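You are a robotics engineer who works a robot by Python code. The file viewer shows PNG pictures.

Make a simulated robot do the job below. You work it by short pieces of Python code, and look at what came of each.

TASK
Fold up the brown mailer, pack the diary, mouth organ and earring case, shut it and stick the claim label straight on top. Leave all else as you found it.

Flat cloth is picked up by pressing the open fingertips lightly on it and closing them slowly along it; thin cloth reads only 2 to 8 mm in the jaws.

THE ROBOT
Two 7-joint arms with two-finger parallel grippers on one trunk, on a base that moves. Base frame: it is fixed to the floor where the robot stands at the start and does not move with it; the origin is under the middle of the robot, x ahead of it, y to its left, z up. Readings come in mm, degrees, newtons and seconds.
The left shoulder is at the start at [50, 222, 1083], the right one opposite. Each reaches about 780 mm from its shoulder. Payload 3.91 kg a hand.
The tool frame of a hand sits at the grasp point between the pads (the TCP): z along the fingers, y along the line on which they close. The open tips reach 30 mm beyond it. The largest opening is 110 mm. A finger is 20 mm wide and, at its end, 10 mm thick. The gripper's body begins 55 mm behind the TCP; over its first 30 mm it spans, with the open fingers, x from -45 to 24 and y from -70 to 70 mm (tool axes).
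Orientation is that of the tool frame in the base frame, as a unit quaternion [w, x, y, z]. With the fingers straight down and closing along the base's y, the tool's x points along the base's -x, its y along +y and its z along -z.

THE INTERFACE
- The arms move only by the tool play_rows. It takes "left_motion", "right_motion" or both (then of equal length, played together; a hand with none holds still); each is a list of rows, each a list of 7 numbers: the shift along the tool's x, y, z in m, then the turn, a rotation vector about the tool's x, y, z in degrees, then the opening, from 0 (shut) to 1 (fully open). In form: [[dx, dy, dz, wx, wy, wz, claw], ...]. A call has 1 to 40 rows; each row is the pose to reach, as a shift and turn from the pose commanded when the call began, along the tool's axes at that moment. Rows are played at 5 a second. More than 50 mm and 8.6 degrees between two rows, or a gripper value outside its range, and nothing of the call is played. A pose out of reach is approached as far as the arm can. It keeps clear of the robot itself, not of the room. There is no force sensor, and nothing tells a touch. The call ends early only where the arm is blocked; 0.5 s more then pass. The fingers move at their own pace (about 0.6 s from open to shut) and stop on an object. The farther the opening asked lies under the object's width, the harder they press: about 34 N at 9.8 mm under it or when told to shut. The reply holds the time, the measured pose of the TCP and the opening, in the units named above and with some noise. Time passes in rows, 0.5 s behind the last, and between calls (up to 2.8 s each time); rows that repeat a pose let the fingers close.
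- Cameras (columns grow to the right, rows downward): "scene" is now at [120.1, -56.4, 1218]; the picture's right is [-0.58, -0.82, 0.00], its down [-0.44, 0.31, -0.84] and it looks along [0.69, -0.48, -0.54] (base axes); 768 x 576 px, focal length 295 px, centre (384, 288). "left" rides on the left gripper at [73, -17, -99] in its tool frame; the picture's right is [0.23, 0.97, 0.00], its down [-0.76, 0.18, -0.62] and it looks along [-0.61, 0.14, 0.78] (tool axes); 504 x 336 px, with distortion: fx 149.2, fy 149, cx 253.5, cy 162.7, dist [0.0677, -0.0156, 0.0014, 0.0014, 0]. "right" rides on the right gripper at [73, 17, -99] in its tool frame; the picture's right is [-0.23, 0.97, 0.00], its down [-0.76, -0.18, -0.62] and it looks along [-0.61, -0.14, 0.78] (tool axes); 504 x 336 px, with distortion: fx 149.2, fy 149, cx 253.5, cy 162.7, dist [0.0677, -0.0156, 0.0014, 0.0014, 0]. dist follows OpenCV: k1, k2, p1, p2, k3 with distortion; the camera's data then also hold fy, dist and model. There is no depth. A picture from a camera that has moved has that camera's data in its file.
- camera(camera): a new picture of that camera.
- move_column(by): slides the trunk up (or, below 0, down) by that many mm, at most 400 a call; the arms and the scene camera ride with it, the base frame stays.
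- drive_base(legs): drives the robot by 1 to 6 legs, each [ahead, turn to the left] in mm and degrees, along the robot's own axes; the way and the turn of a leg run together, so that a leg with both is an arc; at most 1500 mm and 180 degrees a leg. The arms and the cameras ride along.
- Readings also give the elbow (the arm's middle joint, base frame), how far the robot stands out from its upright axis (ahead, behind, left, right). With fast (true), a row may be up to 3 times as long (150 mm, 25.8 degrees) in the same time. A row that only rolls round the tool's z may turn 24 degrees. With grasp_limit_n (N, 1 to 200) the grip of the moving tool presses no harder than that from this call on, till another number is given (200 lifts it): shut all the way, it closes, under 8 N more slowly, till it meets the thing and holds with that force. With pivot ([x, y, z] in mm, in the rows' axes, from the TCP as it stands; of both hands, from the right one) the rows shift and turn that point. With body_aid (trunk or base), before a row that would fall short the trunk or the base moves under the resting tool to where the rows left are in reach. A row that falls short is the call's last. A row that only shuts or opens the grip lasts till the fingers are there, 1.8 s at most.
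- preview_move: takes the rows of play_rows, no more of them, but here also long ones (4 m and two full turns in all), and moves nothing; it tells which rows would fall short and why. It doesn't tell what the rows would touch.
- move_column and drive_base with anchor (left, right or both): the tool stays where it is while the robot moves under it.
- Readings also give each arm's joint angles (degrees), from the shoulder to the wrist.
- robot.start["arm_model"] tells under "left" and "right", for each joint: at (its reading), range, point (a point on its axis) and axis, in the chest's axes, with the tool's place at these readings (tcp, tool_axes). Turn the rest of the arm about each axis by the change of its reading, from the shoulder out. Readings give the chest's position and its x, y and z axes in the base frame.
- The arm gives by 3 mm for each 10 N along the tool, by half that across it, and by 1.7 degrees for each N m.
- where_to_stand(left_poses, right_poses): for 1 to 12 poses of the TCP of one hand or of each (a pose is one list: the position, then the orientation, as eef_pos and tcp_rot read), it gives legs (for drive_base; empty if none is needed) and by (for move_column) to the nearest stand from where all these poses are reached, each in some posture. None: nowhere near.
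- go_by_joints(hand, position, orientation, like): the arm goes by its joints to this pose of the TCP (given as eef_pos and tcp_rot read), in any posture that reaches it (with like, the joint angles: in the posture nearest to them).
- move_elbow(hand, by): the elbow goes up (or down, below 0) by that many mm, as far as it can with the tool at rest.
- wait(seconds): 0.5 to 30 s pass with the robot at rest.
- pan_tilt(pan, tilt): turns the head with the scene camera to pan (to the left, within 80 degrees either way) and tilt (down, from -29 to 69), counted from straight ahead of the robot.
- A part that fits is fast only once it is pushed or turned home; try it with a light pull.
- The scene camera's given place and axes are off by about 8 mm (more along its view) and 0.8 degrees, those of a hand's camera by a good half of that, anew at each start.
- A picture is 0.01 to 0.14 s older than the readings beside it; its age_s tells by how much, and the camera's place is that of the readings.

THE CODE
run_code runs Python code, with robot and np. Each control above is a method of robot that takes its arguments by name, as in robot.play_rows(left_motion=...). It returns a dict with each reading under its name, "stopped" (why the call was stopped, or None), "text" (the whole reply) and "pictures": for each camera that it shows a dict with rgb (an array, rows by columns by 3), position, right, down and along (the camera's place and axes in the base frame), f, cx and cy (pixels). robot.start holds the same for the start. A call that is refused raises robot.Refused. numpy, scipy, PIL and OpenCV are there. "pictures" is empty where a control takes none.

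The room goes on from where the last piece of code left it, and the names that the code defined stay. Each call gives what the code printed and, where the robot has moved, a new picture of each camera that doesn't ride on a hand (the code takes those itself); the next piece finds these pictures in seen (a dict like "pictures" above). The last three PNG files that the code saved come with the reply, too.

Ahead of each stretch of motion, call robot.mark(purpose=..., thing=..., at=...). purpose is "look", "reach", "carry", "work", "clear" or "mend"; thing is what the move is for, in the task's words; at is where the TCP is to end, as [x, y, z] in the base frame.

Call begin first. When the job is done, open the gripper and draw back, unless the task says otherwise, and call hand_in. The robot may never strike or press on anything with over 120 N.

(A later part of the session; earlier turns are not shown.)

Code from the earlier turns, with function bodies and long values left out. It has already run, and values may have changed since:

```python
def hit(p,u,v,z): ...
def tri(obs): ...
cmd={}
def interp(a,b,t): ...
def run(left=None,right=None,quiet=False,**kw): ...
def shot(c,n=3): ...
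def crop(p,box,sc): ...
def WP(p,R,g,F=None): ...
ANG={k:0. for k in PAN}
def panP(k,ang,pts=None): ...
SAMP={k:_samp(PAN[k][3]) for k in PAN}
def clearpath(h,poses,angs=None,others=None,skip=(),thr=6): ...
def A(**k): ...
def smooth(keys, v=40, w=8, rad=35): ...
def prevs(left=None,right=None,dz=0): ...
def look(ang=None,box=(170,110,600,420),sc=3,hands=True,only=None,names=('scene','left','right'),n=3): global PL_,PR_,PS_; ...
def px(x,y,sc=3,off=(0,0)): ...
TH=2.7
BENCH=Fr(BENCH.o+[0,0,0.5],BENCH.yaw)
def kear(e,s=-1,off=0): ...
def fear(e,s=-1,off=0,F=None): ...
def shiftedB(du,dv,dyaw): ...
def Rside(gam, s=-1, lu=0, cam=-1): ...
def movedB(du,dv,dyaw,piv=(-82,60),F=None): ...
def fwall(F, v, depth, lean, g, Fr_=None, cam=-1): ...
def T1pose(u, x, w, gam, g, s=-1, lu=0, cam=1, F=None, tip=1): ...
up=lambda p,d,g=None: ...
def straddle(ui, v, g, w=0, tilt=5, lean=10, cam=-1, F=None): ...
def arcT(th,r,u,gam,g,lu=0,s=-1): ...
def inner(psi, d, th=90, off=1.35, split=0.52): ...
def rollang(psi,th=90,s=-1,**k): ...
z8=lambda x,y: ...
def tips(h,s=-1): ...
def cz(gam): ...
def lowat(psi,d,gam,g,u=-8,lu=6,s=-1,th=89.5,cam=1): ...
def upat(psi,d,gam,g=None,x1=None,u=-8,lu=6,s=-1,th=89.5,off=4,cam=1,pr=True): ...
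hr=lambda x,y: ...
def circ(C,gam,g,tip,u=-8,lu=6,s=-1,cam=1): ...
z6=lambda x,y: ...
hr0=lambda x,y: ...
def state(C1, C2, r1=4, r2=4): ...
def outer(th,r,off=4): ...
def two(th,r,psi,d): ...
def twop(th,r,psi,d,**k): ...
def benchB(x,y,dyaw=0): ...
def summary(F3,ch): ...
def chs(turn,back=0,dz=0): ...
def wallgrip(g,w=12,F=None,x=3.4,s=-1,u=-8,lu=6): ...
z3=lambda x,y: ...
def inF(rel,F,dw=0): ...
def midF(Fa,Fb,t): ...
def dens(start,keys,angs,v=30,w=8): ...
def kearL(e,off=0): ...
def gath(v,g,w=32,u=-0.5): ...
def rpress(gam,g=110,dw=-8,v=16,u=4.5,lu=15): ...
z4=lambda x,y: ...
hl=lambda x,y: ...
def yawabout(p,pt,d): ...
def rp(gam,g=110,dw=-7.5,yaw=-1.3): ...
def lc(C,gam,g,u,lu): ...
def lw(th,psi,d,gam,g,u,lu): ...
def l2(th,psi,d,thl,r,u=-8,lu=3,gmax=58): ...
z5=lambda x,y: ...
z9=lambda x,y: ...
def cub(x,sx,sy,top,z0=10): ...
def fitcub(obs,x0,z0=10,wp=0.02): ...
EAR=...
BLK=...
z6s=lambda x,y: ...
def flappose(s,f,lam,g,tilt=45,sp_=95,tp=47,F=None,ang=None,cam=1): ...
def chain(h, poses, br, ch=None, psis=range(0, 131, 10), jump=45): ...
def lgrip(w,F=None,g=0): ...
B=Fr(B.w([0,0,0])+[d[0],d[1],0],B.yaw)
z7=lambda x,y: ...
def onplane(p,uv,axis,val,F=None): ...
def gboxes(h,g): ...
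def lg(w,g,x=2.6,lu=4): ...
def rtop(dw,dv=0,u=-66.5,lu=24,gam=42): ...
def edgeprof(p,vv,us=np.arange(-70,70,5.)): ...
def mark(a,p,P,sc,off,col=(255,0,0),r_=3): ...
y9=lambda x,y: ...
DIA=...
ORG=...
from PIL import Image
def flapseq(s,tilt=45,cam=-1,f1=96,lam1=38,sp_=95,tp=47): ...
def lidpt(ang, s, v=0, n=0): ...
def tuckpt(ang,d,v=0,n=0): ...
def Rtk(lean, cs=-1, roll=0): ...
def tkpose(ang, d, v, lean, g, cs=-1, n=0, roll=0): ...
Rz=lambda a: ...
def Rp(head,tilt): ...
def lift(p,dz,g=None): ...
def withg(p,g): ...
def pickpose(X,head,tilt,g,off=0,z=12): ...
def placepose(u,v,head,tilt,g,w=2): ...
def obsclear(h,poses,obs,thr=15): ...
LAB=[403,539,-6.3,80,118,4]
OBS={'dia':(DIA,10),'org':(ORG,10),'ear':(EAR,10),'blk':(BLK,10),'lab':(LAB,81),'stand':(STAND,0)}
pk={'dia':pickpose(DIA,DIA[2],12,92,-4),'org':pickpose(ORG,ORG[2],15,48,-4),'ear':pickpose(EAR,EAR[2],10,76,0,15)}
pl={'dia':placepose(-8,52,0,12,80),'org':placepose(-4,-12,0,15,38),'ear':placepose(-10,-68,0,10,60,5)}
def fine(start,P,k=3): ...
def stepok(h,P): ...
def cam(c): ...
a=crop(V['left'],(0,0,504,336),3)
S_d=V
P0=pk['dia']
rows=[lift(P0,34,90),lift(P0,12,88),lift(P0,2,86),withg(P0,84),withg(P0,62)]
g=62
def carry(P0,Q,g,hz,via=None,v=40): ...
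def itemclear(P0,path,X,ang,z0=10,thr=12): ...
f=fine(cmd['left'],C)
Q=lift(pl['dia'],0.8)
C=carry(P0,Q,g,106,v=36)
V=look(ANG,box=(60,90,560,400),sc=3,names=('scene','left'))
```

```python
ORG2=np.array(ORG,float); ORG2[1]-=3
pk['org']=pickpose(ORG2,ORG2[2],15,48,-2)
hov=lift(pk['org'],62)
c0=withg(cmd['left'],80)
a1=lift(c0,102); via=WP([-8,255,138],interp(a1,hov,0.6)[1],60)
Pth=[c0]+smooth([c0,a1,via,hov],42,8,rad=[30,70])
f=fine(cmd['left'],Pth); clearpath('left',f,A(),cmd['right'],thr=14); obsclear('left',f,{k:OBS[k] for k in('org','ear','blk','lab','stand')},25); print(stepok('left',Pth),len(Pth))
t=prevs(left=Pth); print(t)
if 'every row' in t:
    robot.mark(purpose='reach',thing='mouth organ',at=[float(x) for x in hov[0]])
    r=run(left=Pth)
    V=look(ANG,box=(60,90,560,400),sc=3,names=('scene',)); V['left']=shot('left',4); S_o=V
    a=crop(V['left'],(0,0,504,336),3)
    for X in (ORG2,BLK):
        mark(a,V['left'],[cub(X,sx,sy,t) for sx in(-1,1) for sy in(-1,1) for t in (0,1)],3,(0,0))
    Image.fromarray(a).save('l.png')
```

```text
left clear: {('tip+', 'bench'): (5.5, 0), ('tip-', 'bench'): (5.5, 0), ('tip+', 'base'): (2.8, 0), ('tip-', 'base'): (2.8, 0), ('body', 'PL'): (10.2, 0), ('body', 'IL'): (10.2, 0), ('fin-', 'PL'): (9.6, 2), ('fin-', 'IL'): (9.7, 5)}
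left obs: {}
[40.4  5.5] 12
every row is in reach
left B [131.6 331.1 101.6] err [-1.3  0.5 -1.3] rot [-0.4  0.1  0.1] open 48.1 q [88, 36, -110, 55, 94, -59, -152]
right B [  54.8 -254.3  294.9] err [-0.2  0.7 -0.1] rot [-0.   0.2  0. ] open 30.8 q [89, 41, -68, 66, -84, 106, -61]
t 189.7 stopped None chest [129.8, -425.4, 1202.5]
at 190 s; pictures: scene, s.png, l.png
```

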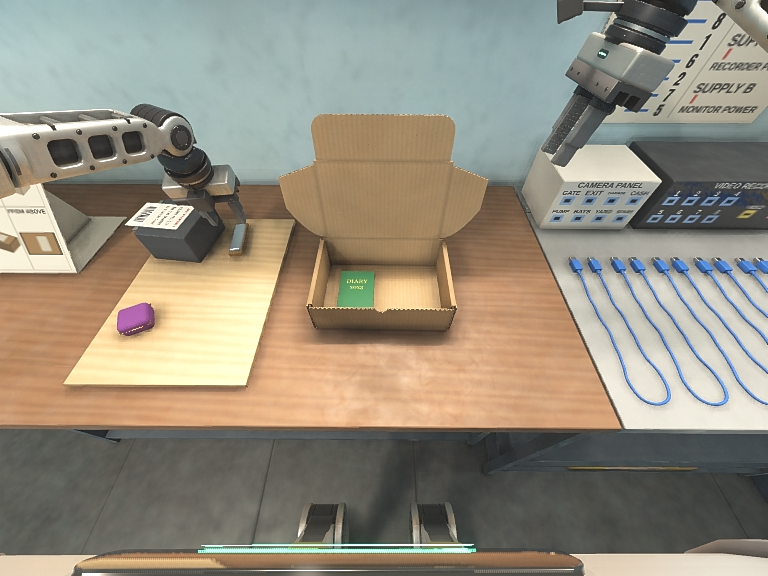

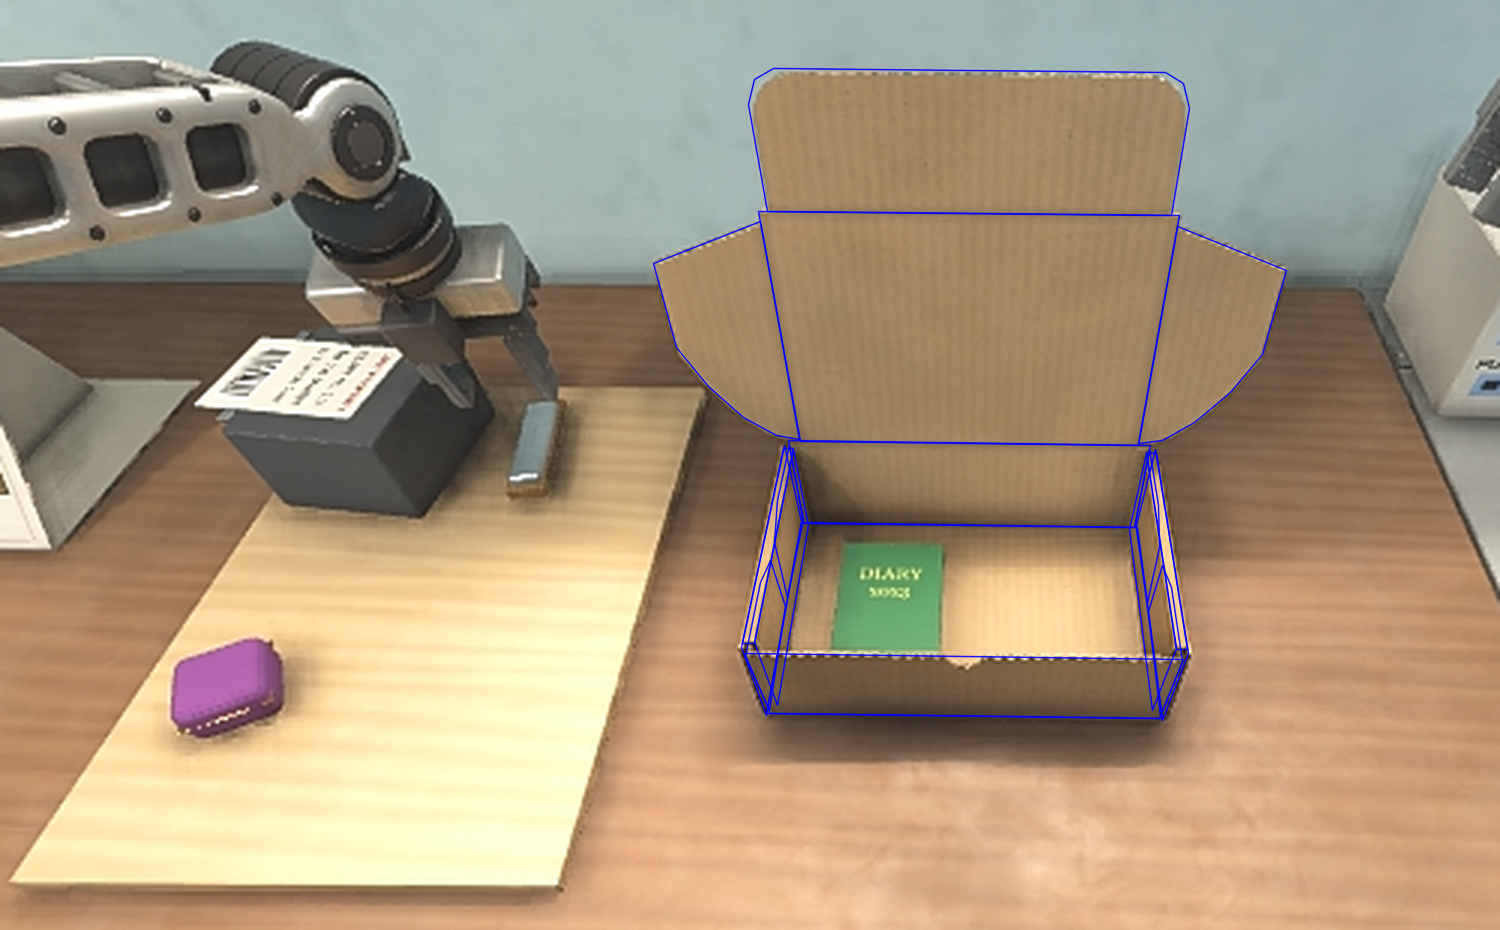

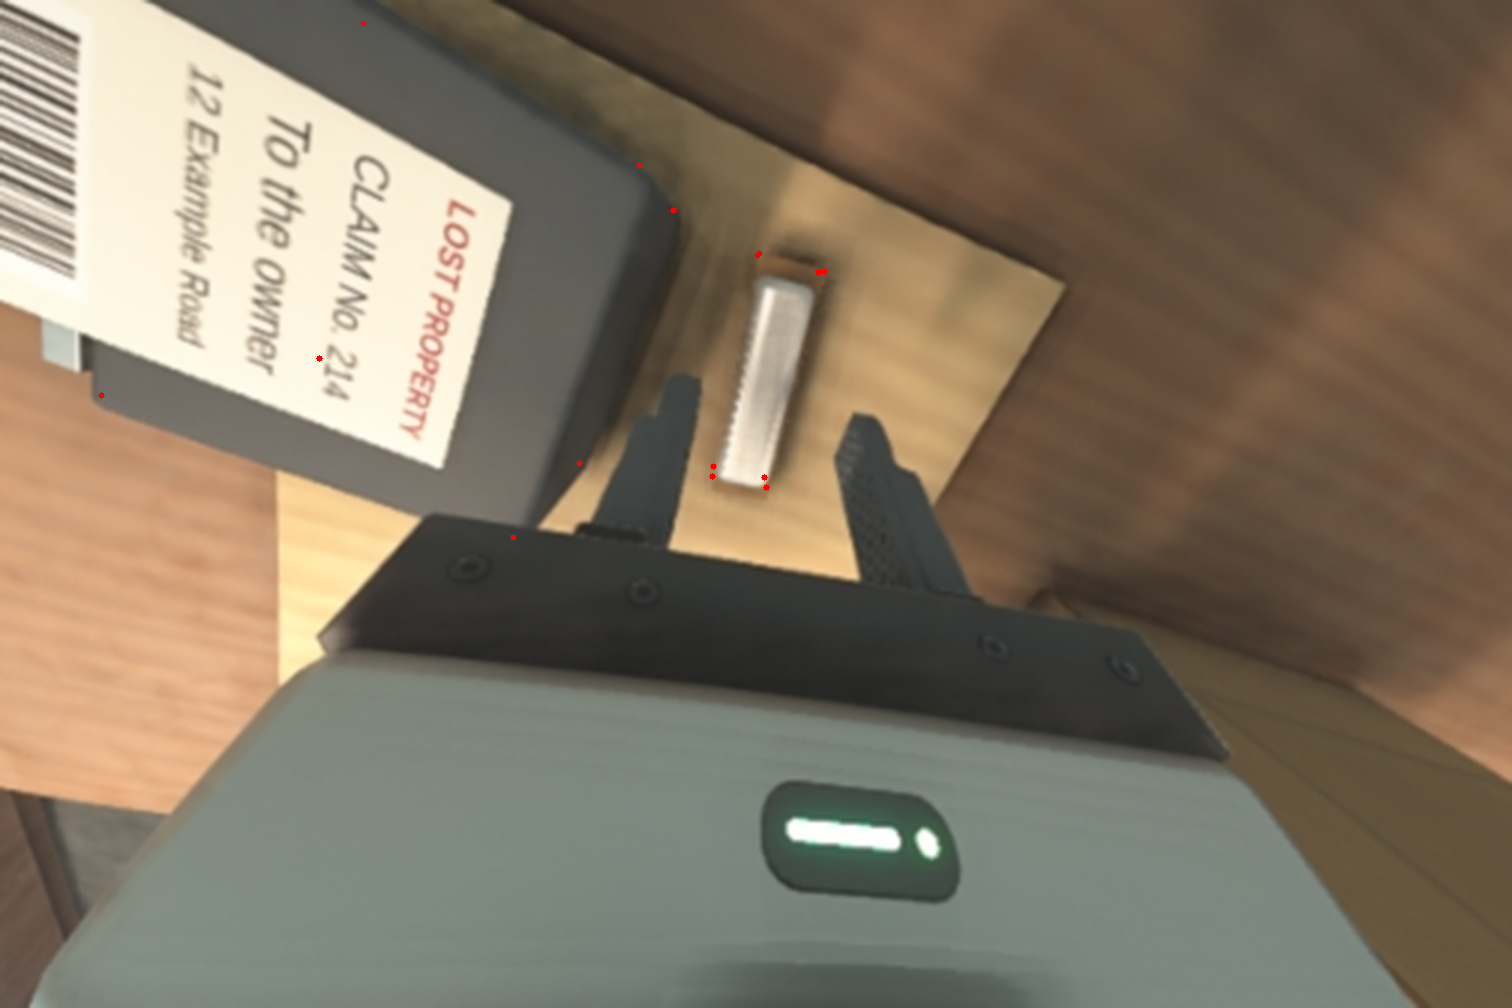

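```python
o=(60,90)
for nm,a_,b_ in(('BR',(403,349),(512,204)),('FR',(346,418),(443,467)),('lipFL',(218,418),(42,361))):
    X,e=tri([(S_o['scene'],*px(*a_,3,o)),(S_o['left'],*px(*b_))]); print(nm,BENCH.l(X).round(1),e.round(1))
Image.fromarray(crop(shot('scene',8),(110,185,240,270),10)).save('z.png')
P0=pk['org']
rows=[lift(P0,35,46),lift(P0,12,44),lift(P0,2,42),withg(P0,40),withg(P0,18)]
obsclear('left',rows,{k:OBS[k] for k in('blk','lab')},25)
robot.mark(purpose='reach',thing='mouth organ',at=[float(x) for x in P0[0]])
r=run(left=rows)
S_o2={'left':shot('left',4)}; Image.fromarray(crop(S_o2['left'],(0,0,504,252),3)).save('l.png')
g=18; Q=placepose(-4,-14,0,15,38)
via=[WP([-14,255,0],interp(P0,Q,0.4)[1],g)]; via[0][0][2]=BENCH.o[2]+106+29
C=carry(P0,Q,g,106,via,v=40)
f=fine(cmd['left'],C); clearpath('left',f,A(),cmd['right'],thr=14); itemclear(P0,f,ORG2,A(),thr=25); print(stepok('left',C),len(C))
obsclear('left',f,{k:OBS[k] for k in('blk','lab')},25)
```

```text
BR [429.3 474.   85.2] [1. 1.]
FR [353.3 482.3  85.4] [0.6 0.6]
lipFL [352.8 571.   86.1] [1.3 1.3]
left obs: {('fin-', 'blk'): (23.3, 0), ('body', 'blk'): (17.8, 3)}
left B [133.6 331.3  41.1] err [0.7 0.8 0.2] rot [-0.1  0.1  0.2] open 18.5 q [82, 32, -112, 48, 96, -53, -155]
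right B [  54.6 -254.4  294.8] err [-0.4  0.6 -0.2] rot [-0.   0.2  0. ] open 30.8 q [89, 41, -67, 65, -84, 107, -61]
t 191.3 stopped None chest [130.0, -426.6, 1200.1]
left clear: {('tip+', 'base'): (2.0, 50), ('tip-', 'base'): (2.0, 50), ('tip+', 'bench'): (4.7, 50), ('tip-', 'bench'): (4.7, 50)}
item: {'SL': (22.7, 26), 'PL': (22.7, 26), 'IL': (22.7, 27)} end w 0.0 u -50.0 46.0 v -27.0 -1.0
[38.8  5.2] 17
left obs: {}
at 191 s; pictures: scene, z.png, l.png
```

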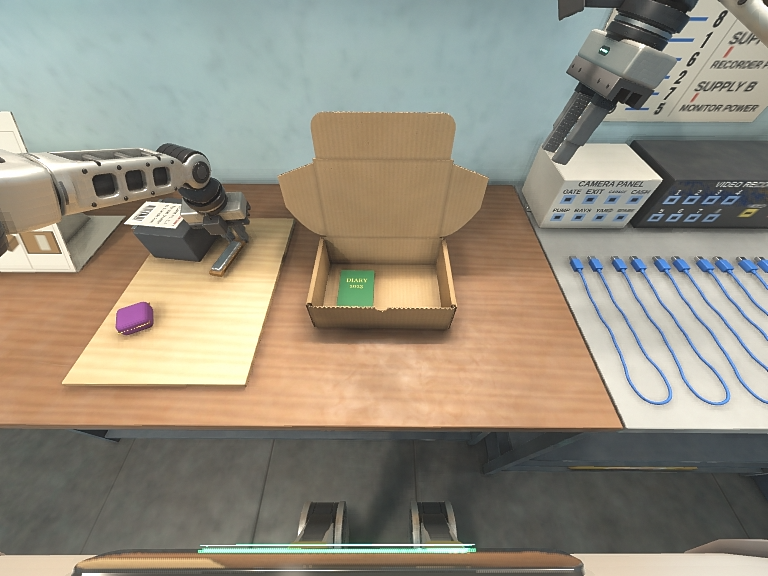

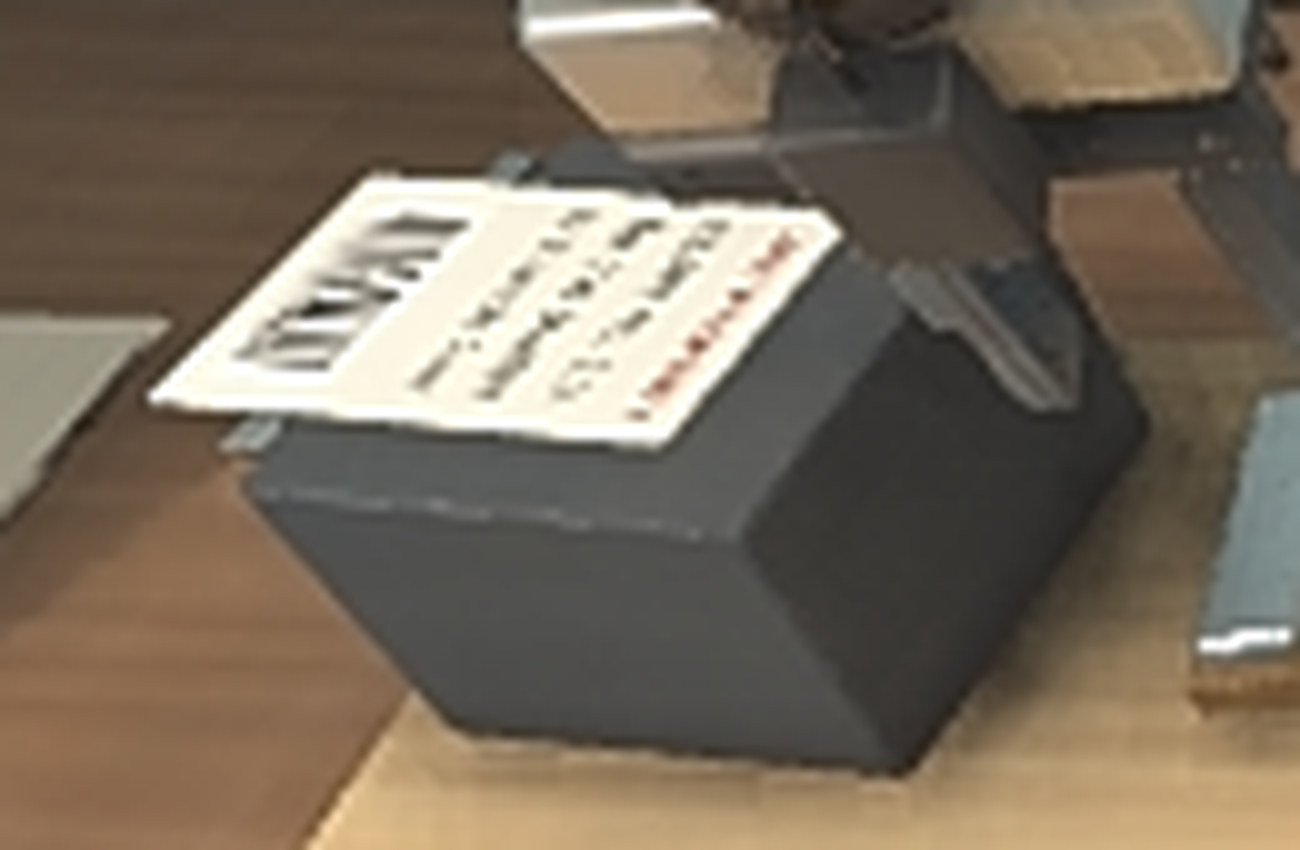

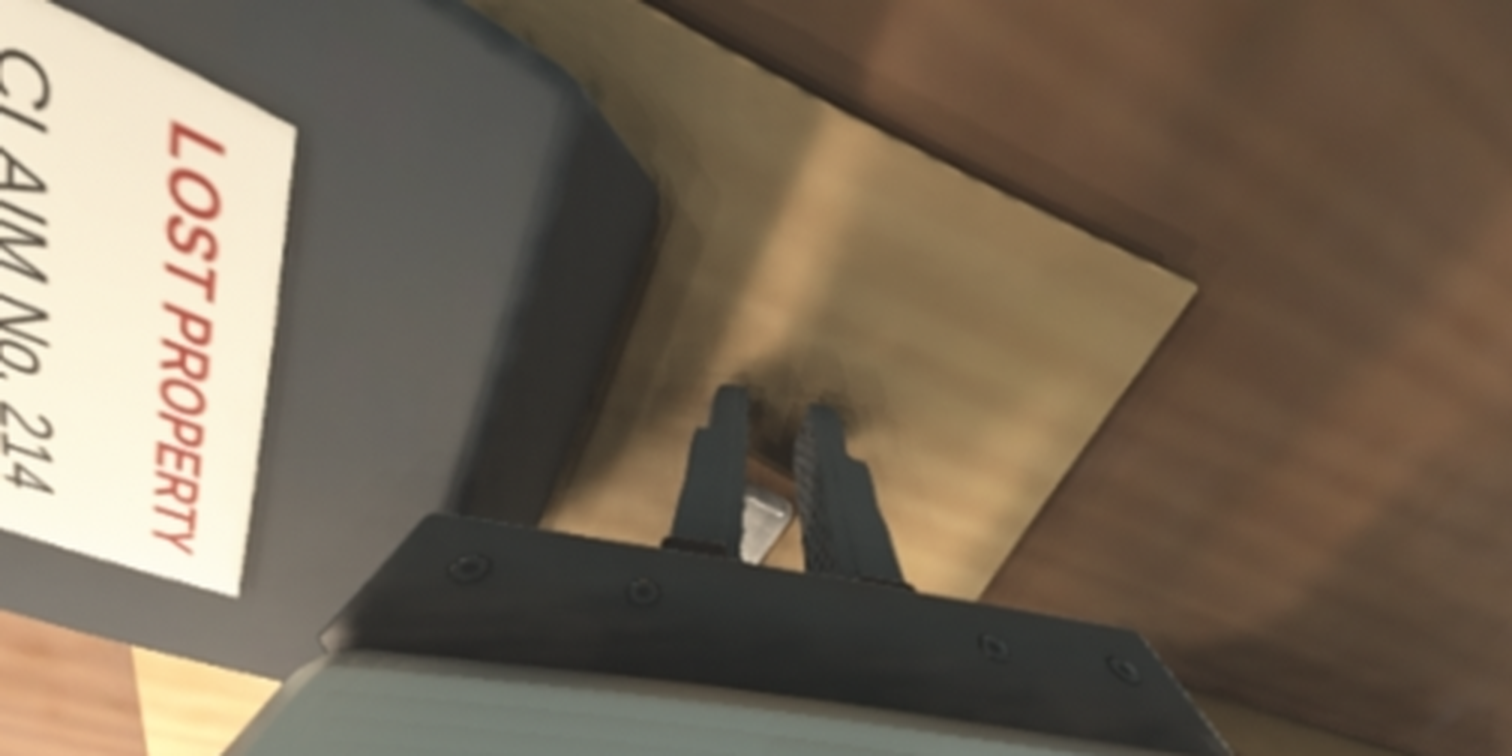

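```python
S1=shot('scene',8)
box=(185,205,275,295)
a=crop(S1,box,10); b=crop(S_o['scene'],box,10)
Image.fromarray(np.hstack([b,a])).save('z.png')
L1=shot('left',6)
Image.fromarray(np.hstack([crop(S_o['left'],(215,70,305,190),8),crop(L1,(215,100,305,220),8)])).save('l.png')
Image.fromarray(crop(S_d['left'],(345,0,495,110),9)).save('m.png')
```

```text
at 191 s; pictures: z.png, l.png, m.png
```

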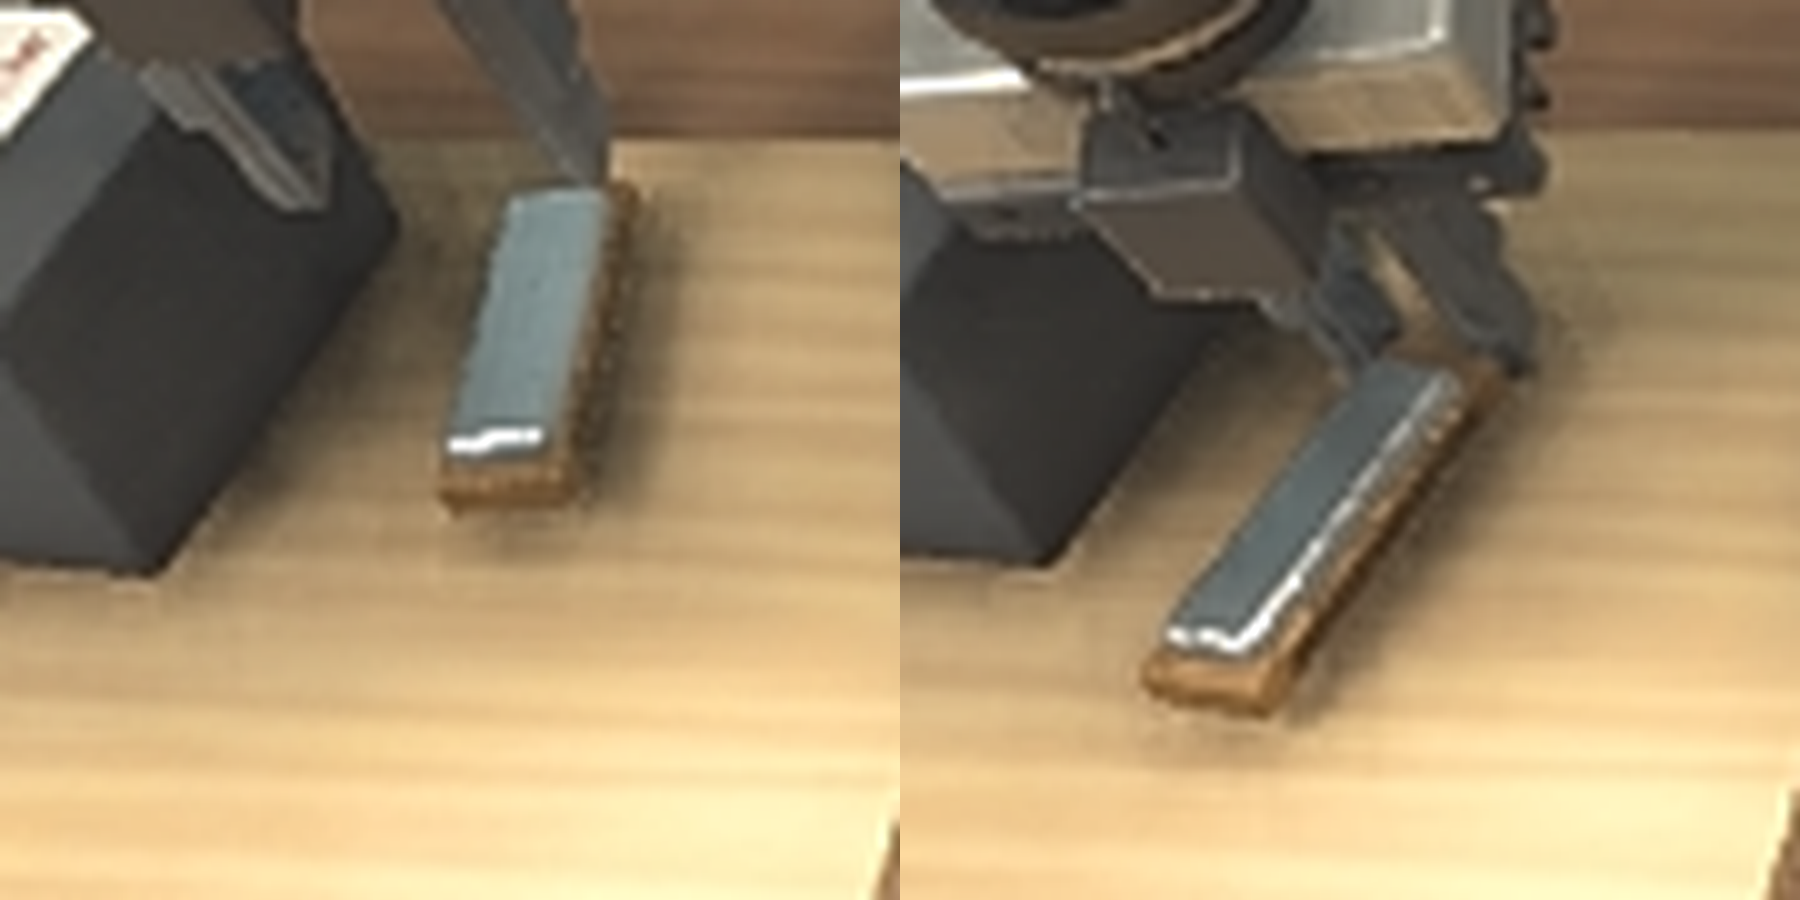

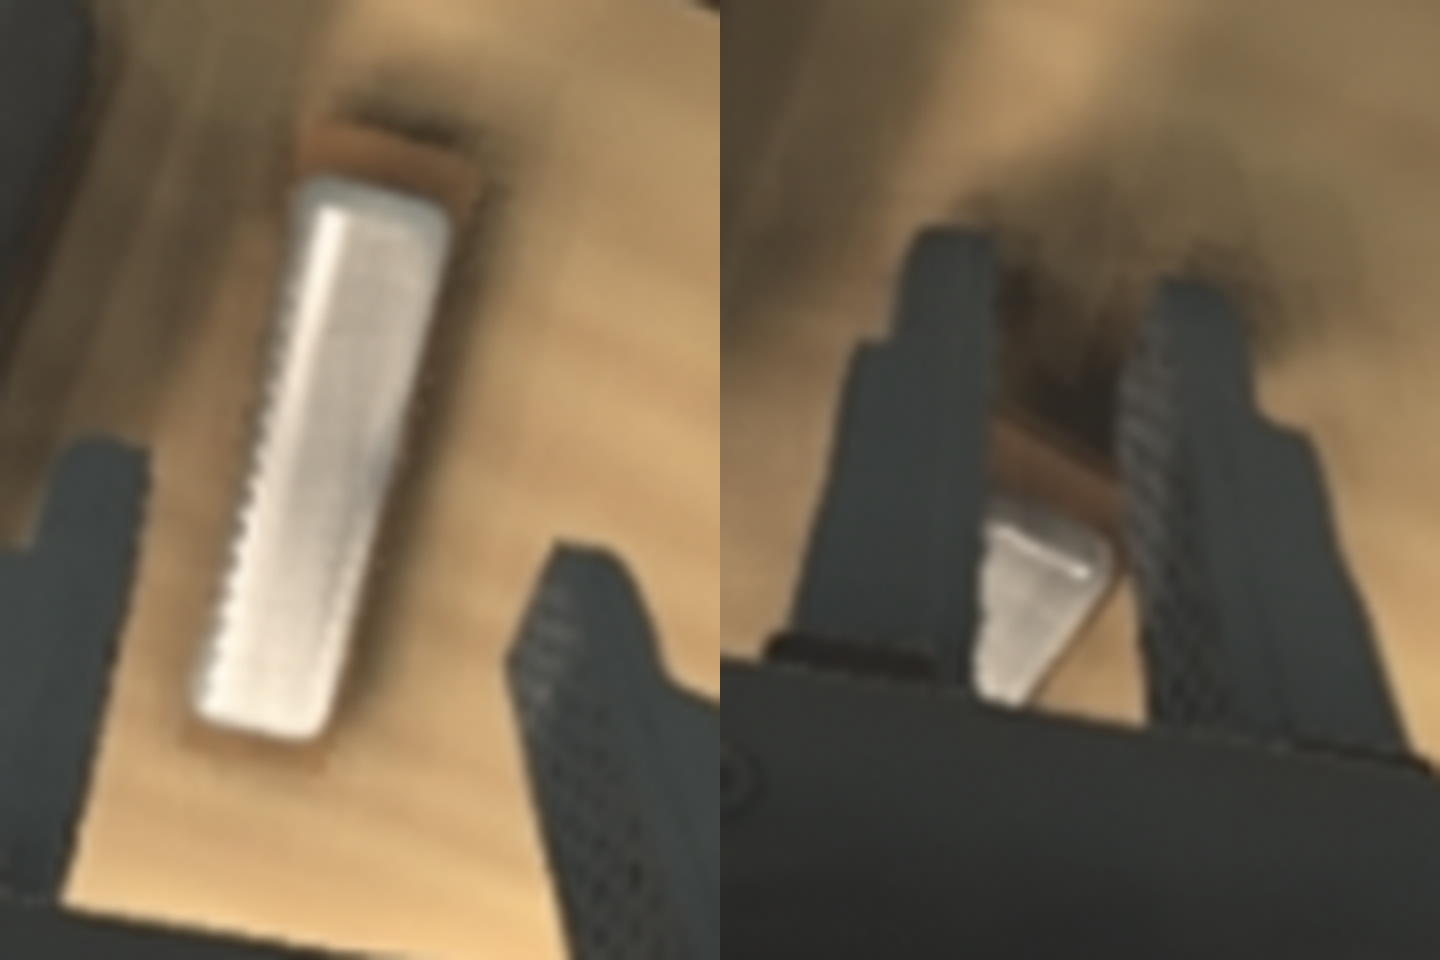

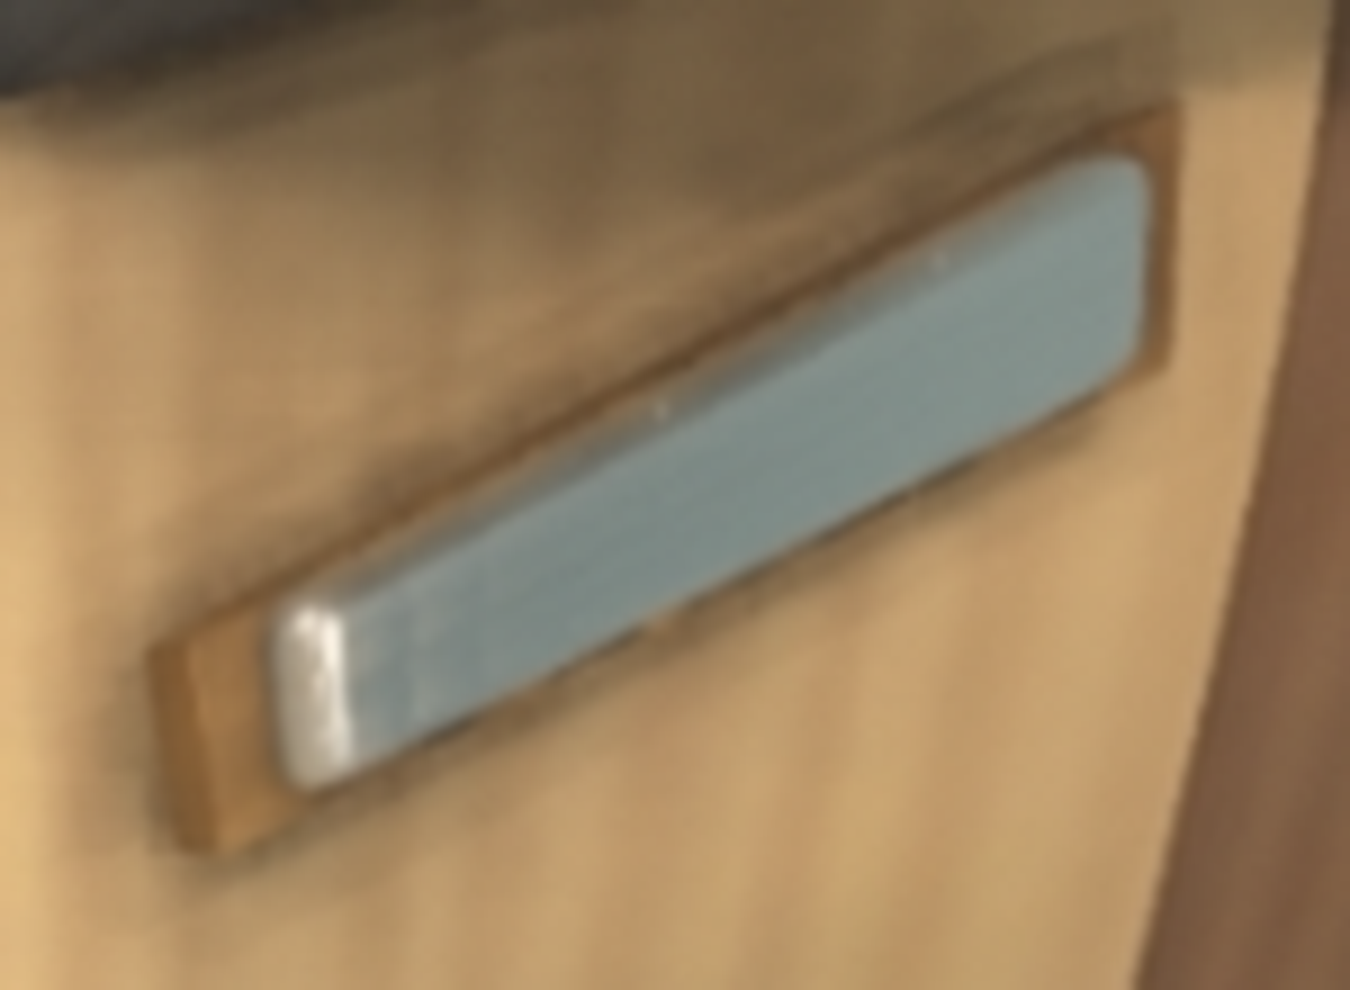

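```python
o=(185,205)
def hb(p,uv,z): return BENCH.l(hit(p,*uv,BENCH.o[2]+z))
print('old scene',[hb(S_o['scene'],px(*q,10,o),23).round(1)[:2].tolist() for q in((440,478),(575,478),(640,185))])
print('old hand ',[hb(S_o['left'],px(*q,8,(215,70)),23).round(1)[:2].tolist() for q in((183,742),(322,768),(476,160),(300,122))])
print('new scene',[hb(S1,px(*q,10,o),23).round(1)[:2].tolist() for q in((245,664),(380,690),(597,372))])
print('new hand ',[hb(L1,px(*q,8,(215,100)),23).round(1)[:2].tolist() for q in((275,425),(405,495))])
print('old cover',[hb(S_o['scene'],px(*q,10,o),28).round(1)[:2].tolist() for q in((495,440),(560,195))])
print('new cover',[hb(S1,px(*q,10,o),28).round(1)[:2].tolist() for q in((305,637),(512,372))])
print('tips',BENCH.l(cmd['left'][0]+cmd['left'][1].apply([0,0,30.])))
```

```text
old scene [[349.7, 398.6], [350.0, 369.0], [447.9, 383.1]]
old hand  [[346.9, 396.5], [350.3, 371.0], [451.0, 385.2], [446.3, 411.4]]
new scene [[292.8, 418.9], [286.0, 388.6], [380.3, 372.1]]
new hand  [[386.2, 395.6], [382.9, 376.7]]
old cover [[356.5, 386.7], [438.2, 397.4]]
new cover [[295.9, 405.3], [374.9, 387.5]]
tips [399.59 391.65  14.59]
at 191 s; pictures: none, as the robot has not moved
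```

```python
ORG3=np.array([335.5,395.2,-11.5,101,26.4,19])
P0=pickpose(ORG3,ORG3[2],10,48,0,11.5)
c=cmd['left']; h1=lift(P0,24)
Pth=smooth([c,lift(c,30,44),lift(P0,34),h1],24,7,rad=[16,12])
f=fine(c,Pth); obsclear('left',f,{'org':(ORG3,10),'blk':(BLK,10),'lab':(LAB,83)},20); print(stepok('left',Pth),len(Pth))
robot.mark(purpose='mend',thing='mouth organ',at=[float(x) for x in P0[0]])
r=run(left=Pth)
L2=shot('left',4); a=crop(L2,(170,60,340,200),7)
mark(a,L2,[cub(np.r_[ORG3[:5],13],sx,sy,1) for sx in(-1,1) for sy in(-1,1)],7,(170,60))
Image.fromarray(a).save('l.png'); S_o3={'left':L2}
```

```text
left obs: {('tip+', 'org'): (5.1, 0), ('tip-', 'org'): (3.3, 0), ('fin+', 'org'): (13.7, 0), ('fin-', 'org'): (13.8, 0)}
[19.5  5.7] 5
left B [ 70.6 335.4  63.2] err [-0.8 -0.3 -0.9] rot [0.2 0.1 0.1] open 47.7 q [88, 44, -113, 69, 95, -57, -168]
right B [  55.  -254.3  294.9] err [ 0.   0.7 -0.1] rot [-0.   0.2  0. ] open 30.8 q [89, 41, -67, 65, -84, 107, -61]
t 192.7 stopped None chest [129.5, -427.6, 1200.1]
at 193 s; pictures: scene, l.png
```

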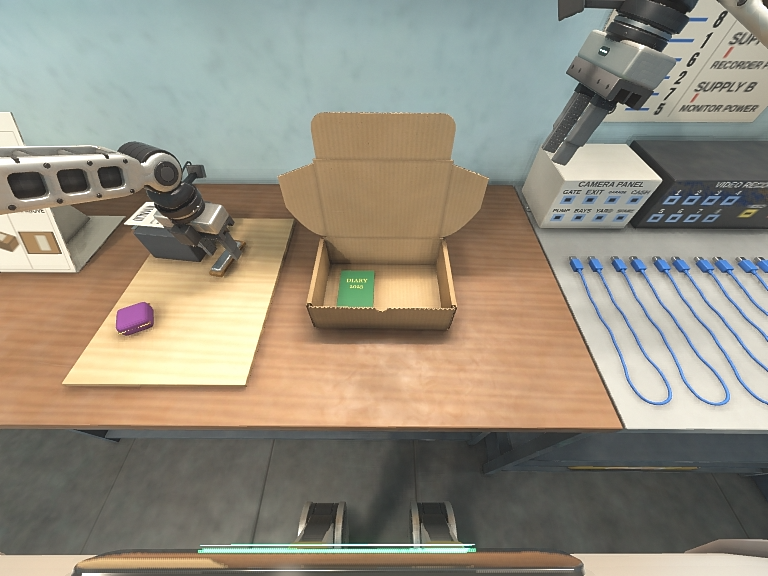

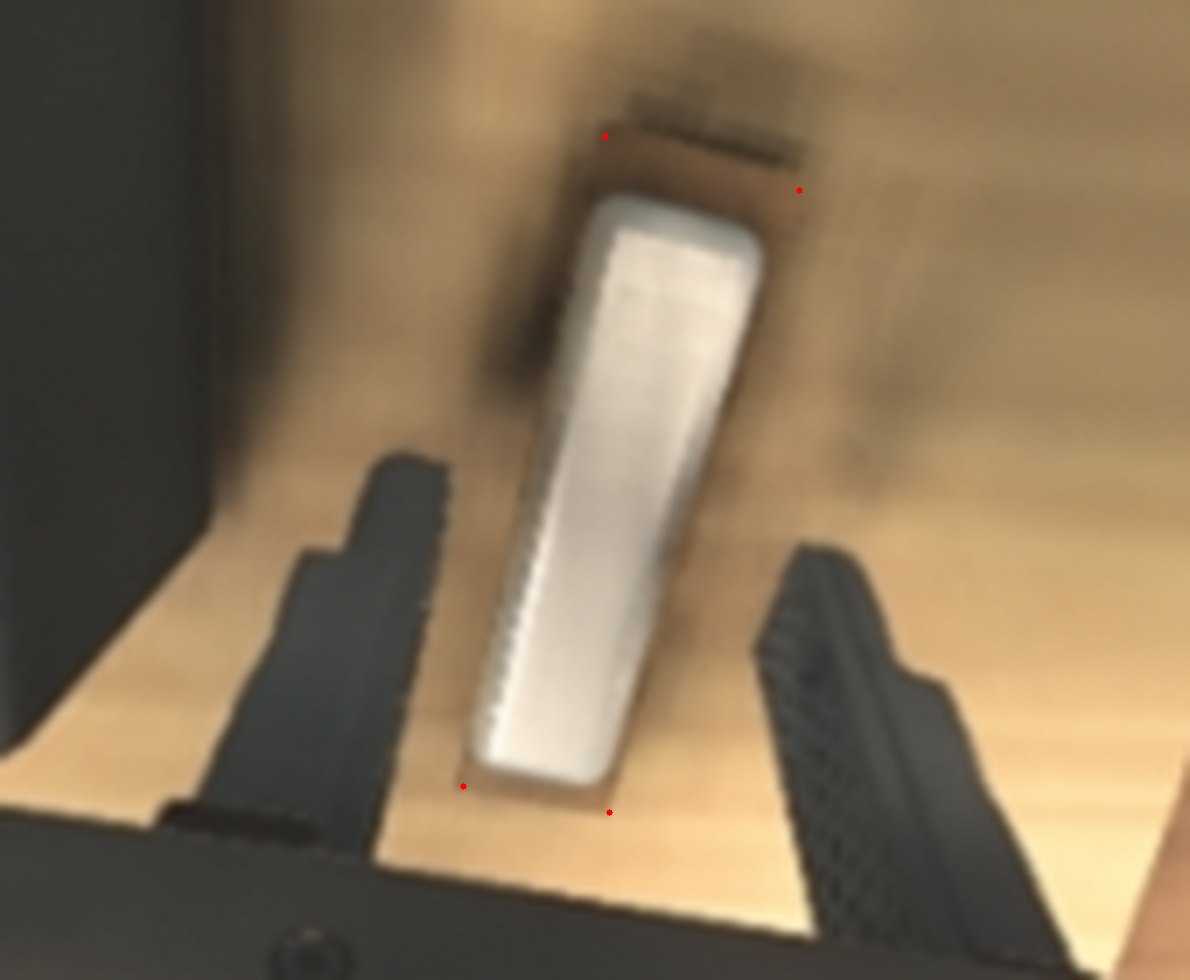

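```python
robot.mark(purpose='reach',thing='mouth organ',at=[float(x) for x in P0[0]])
r=run(left=[lift(P0,10,46),lift(P0,2,42),withg(P0,38),withg(P0,0)],grasp_limit_n=16)
L3=shot('left',3); Image.fromarray(crop(L3,(170,60,340,200),6)).save('l.png')
g=0; Q=placepose(-9,-14,0,10,38,1.8)
via=[WP([-18,255,0],interp(P0,Q,0.6)[1],g)]; via[0][0][2]=BENCH.o[2]+106+29
C=carry(P0,Q,g,106,via,v=38)
f=fine(cmd['left'],[withg(p,27) for p in C]); clearpath('left',f,A(),cmd['right'],thr=14); itemclear(P0,f,ORG3,A(),thr=25); print(stepok('left',C),len(C))
obsclear('left',f,{k:OBS[k] for k in('blk','lab')},25)
```

```text
left B [ 71.1 335.5  40.7] err [-0.3 -0.3  0.6] rot [0.1 0.1 0.2] open 26.4 q [85, 43, -113, 66, 95, -55, -168]
right B [  55.5 -255.7  294.2] err [ 0.5 -0.7 -0.8] rot [-0.   0.2  0. ] open 30.8 q [89, 41, -67, 65, -84, 107, -61]
t 194.8 stopped None chest [129.0, -427.6, 1200.1]
left clear: {('tip+', 'tray'): (13.5, 0), ('tip-', 'tray'): (13.5, 0), ('tip+', 'base'): (1.9, 50), ('tip-', 'base'): (1.9, 50), ('cam', 'lid'): (13.0, 50), ('tip+', 'bench'): (4.5, 50), ('tip-', 'bench'): (4.5, 50)}
item: {'SL': (23.5, 25), 'PL': (23.5, 25), 'IL': (23.5, 25), 'F': (21.2, 50)} end w 0.3 u -60.0 42.0 v -27.0 -1.0
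[36.1  3.7] 17
left obs: {}
at 195 s; pictures: scene, l.png
```

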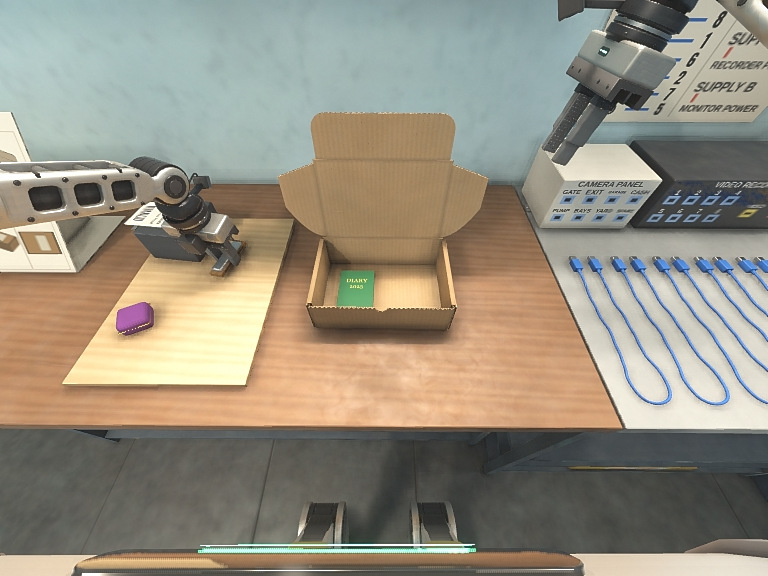

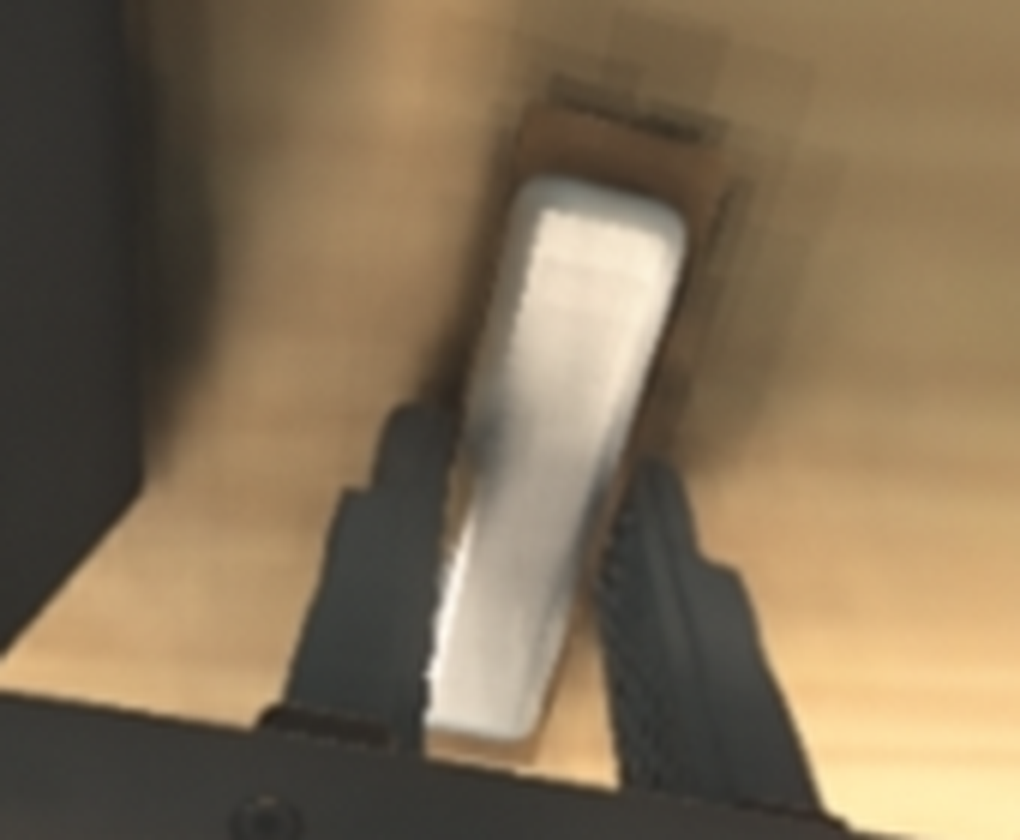

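```python
Q=placepose(-6,-14,0,10,38,2.2)
C=carry(P0,Q,g,106,via,v=38)
robot.mark(purpose='carry',thing='mouth organ',at=[float(x) for x in Q[0]])
r=run(left=C)
V=look(ANG,box=(60,90,560,400),sc=3,names=('scene','left'))
```

```text
left B [-12.7 -14.3  32.2] err [-1.4 -0.3 -1.3] rot [ 0.1  0.  -0.2] open 26.3 q [84, 4, -114, 76, 80, -62, -102]
right B [  56.  -255.6  294.1] err [ 1.  -0.6 -0.9] rot [-0.   0.2  0. ] open 30.8 q [89, 41, -67, 65, -84, 107, -61]
t 198.6 stopped None chest [129.5, -427.6, 1199.8]
at 199 s; pictures: scene, s.png, h.png
```

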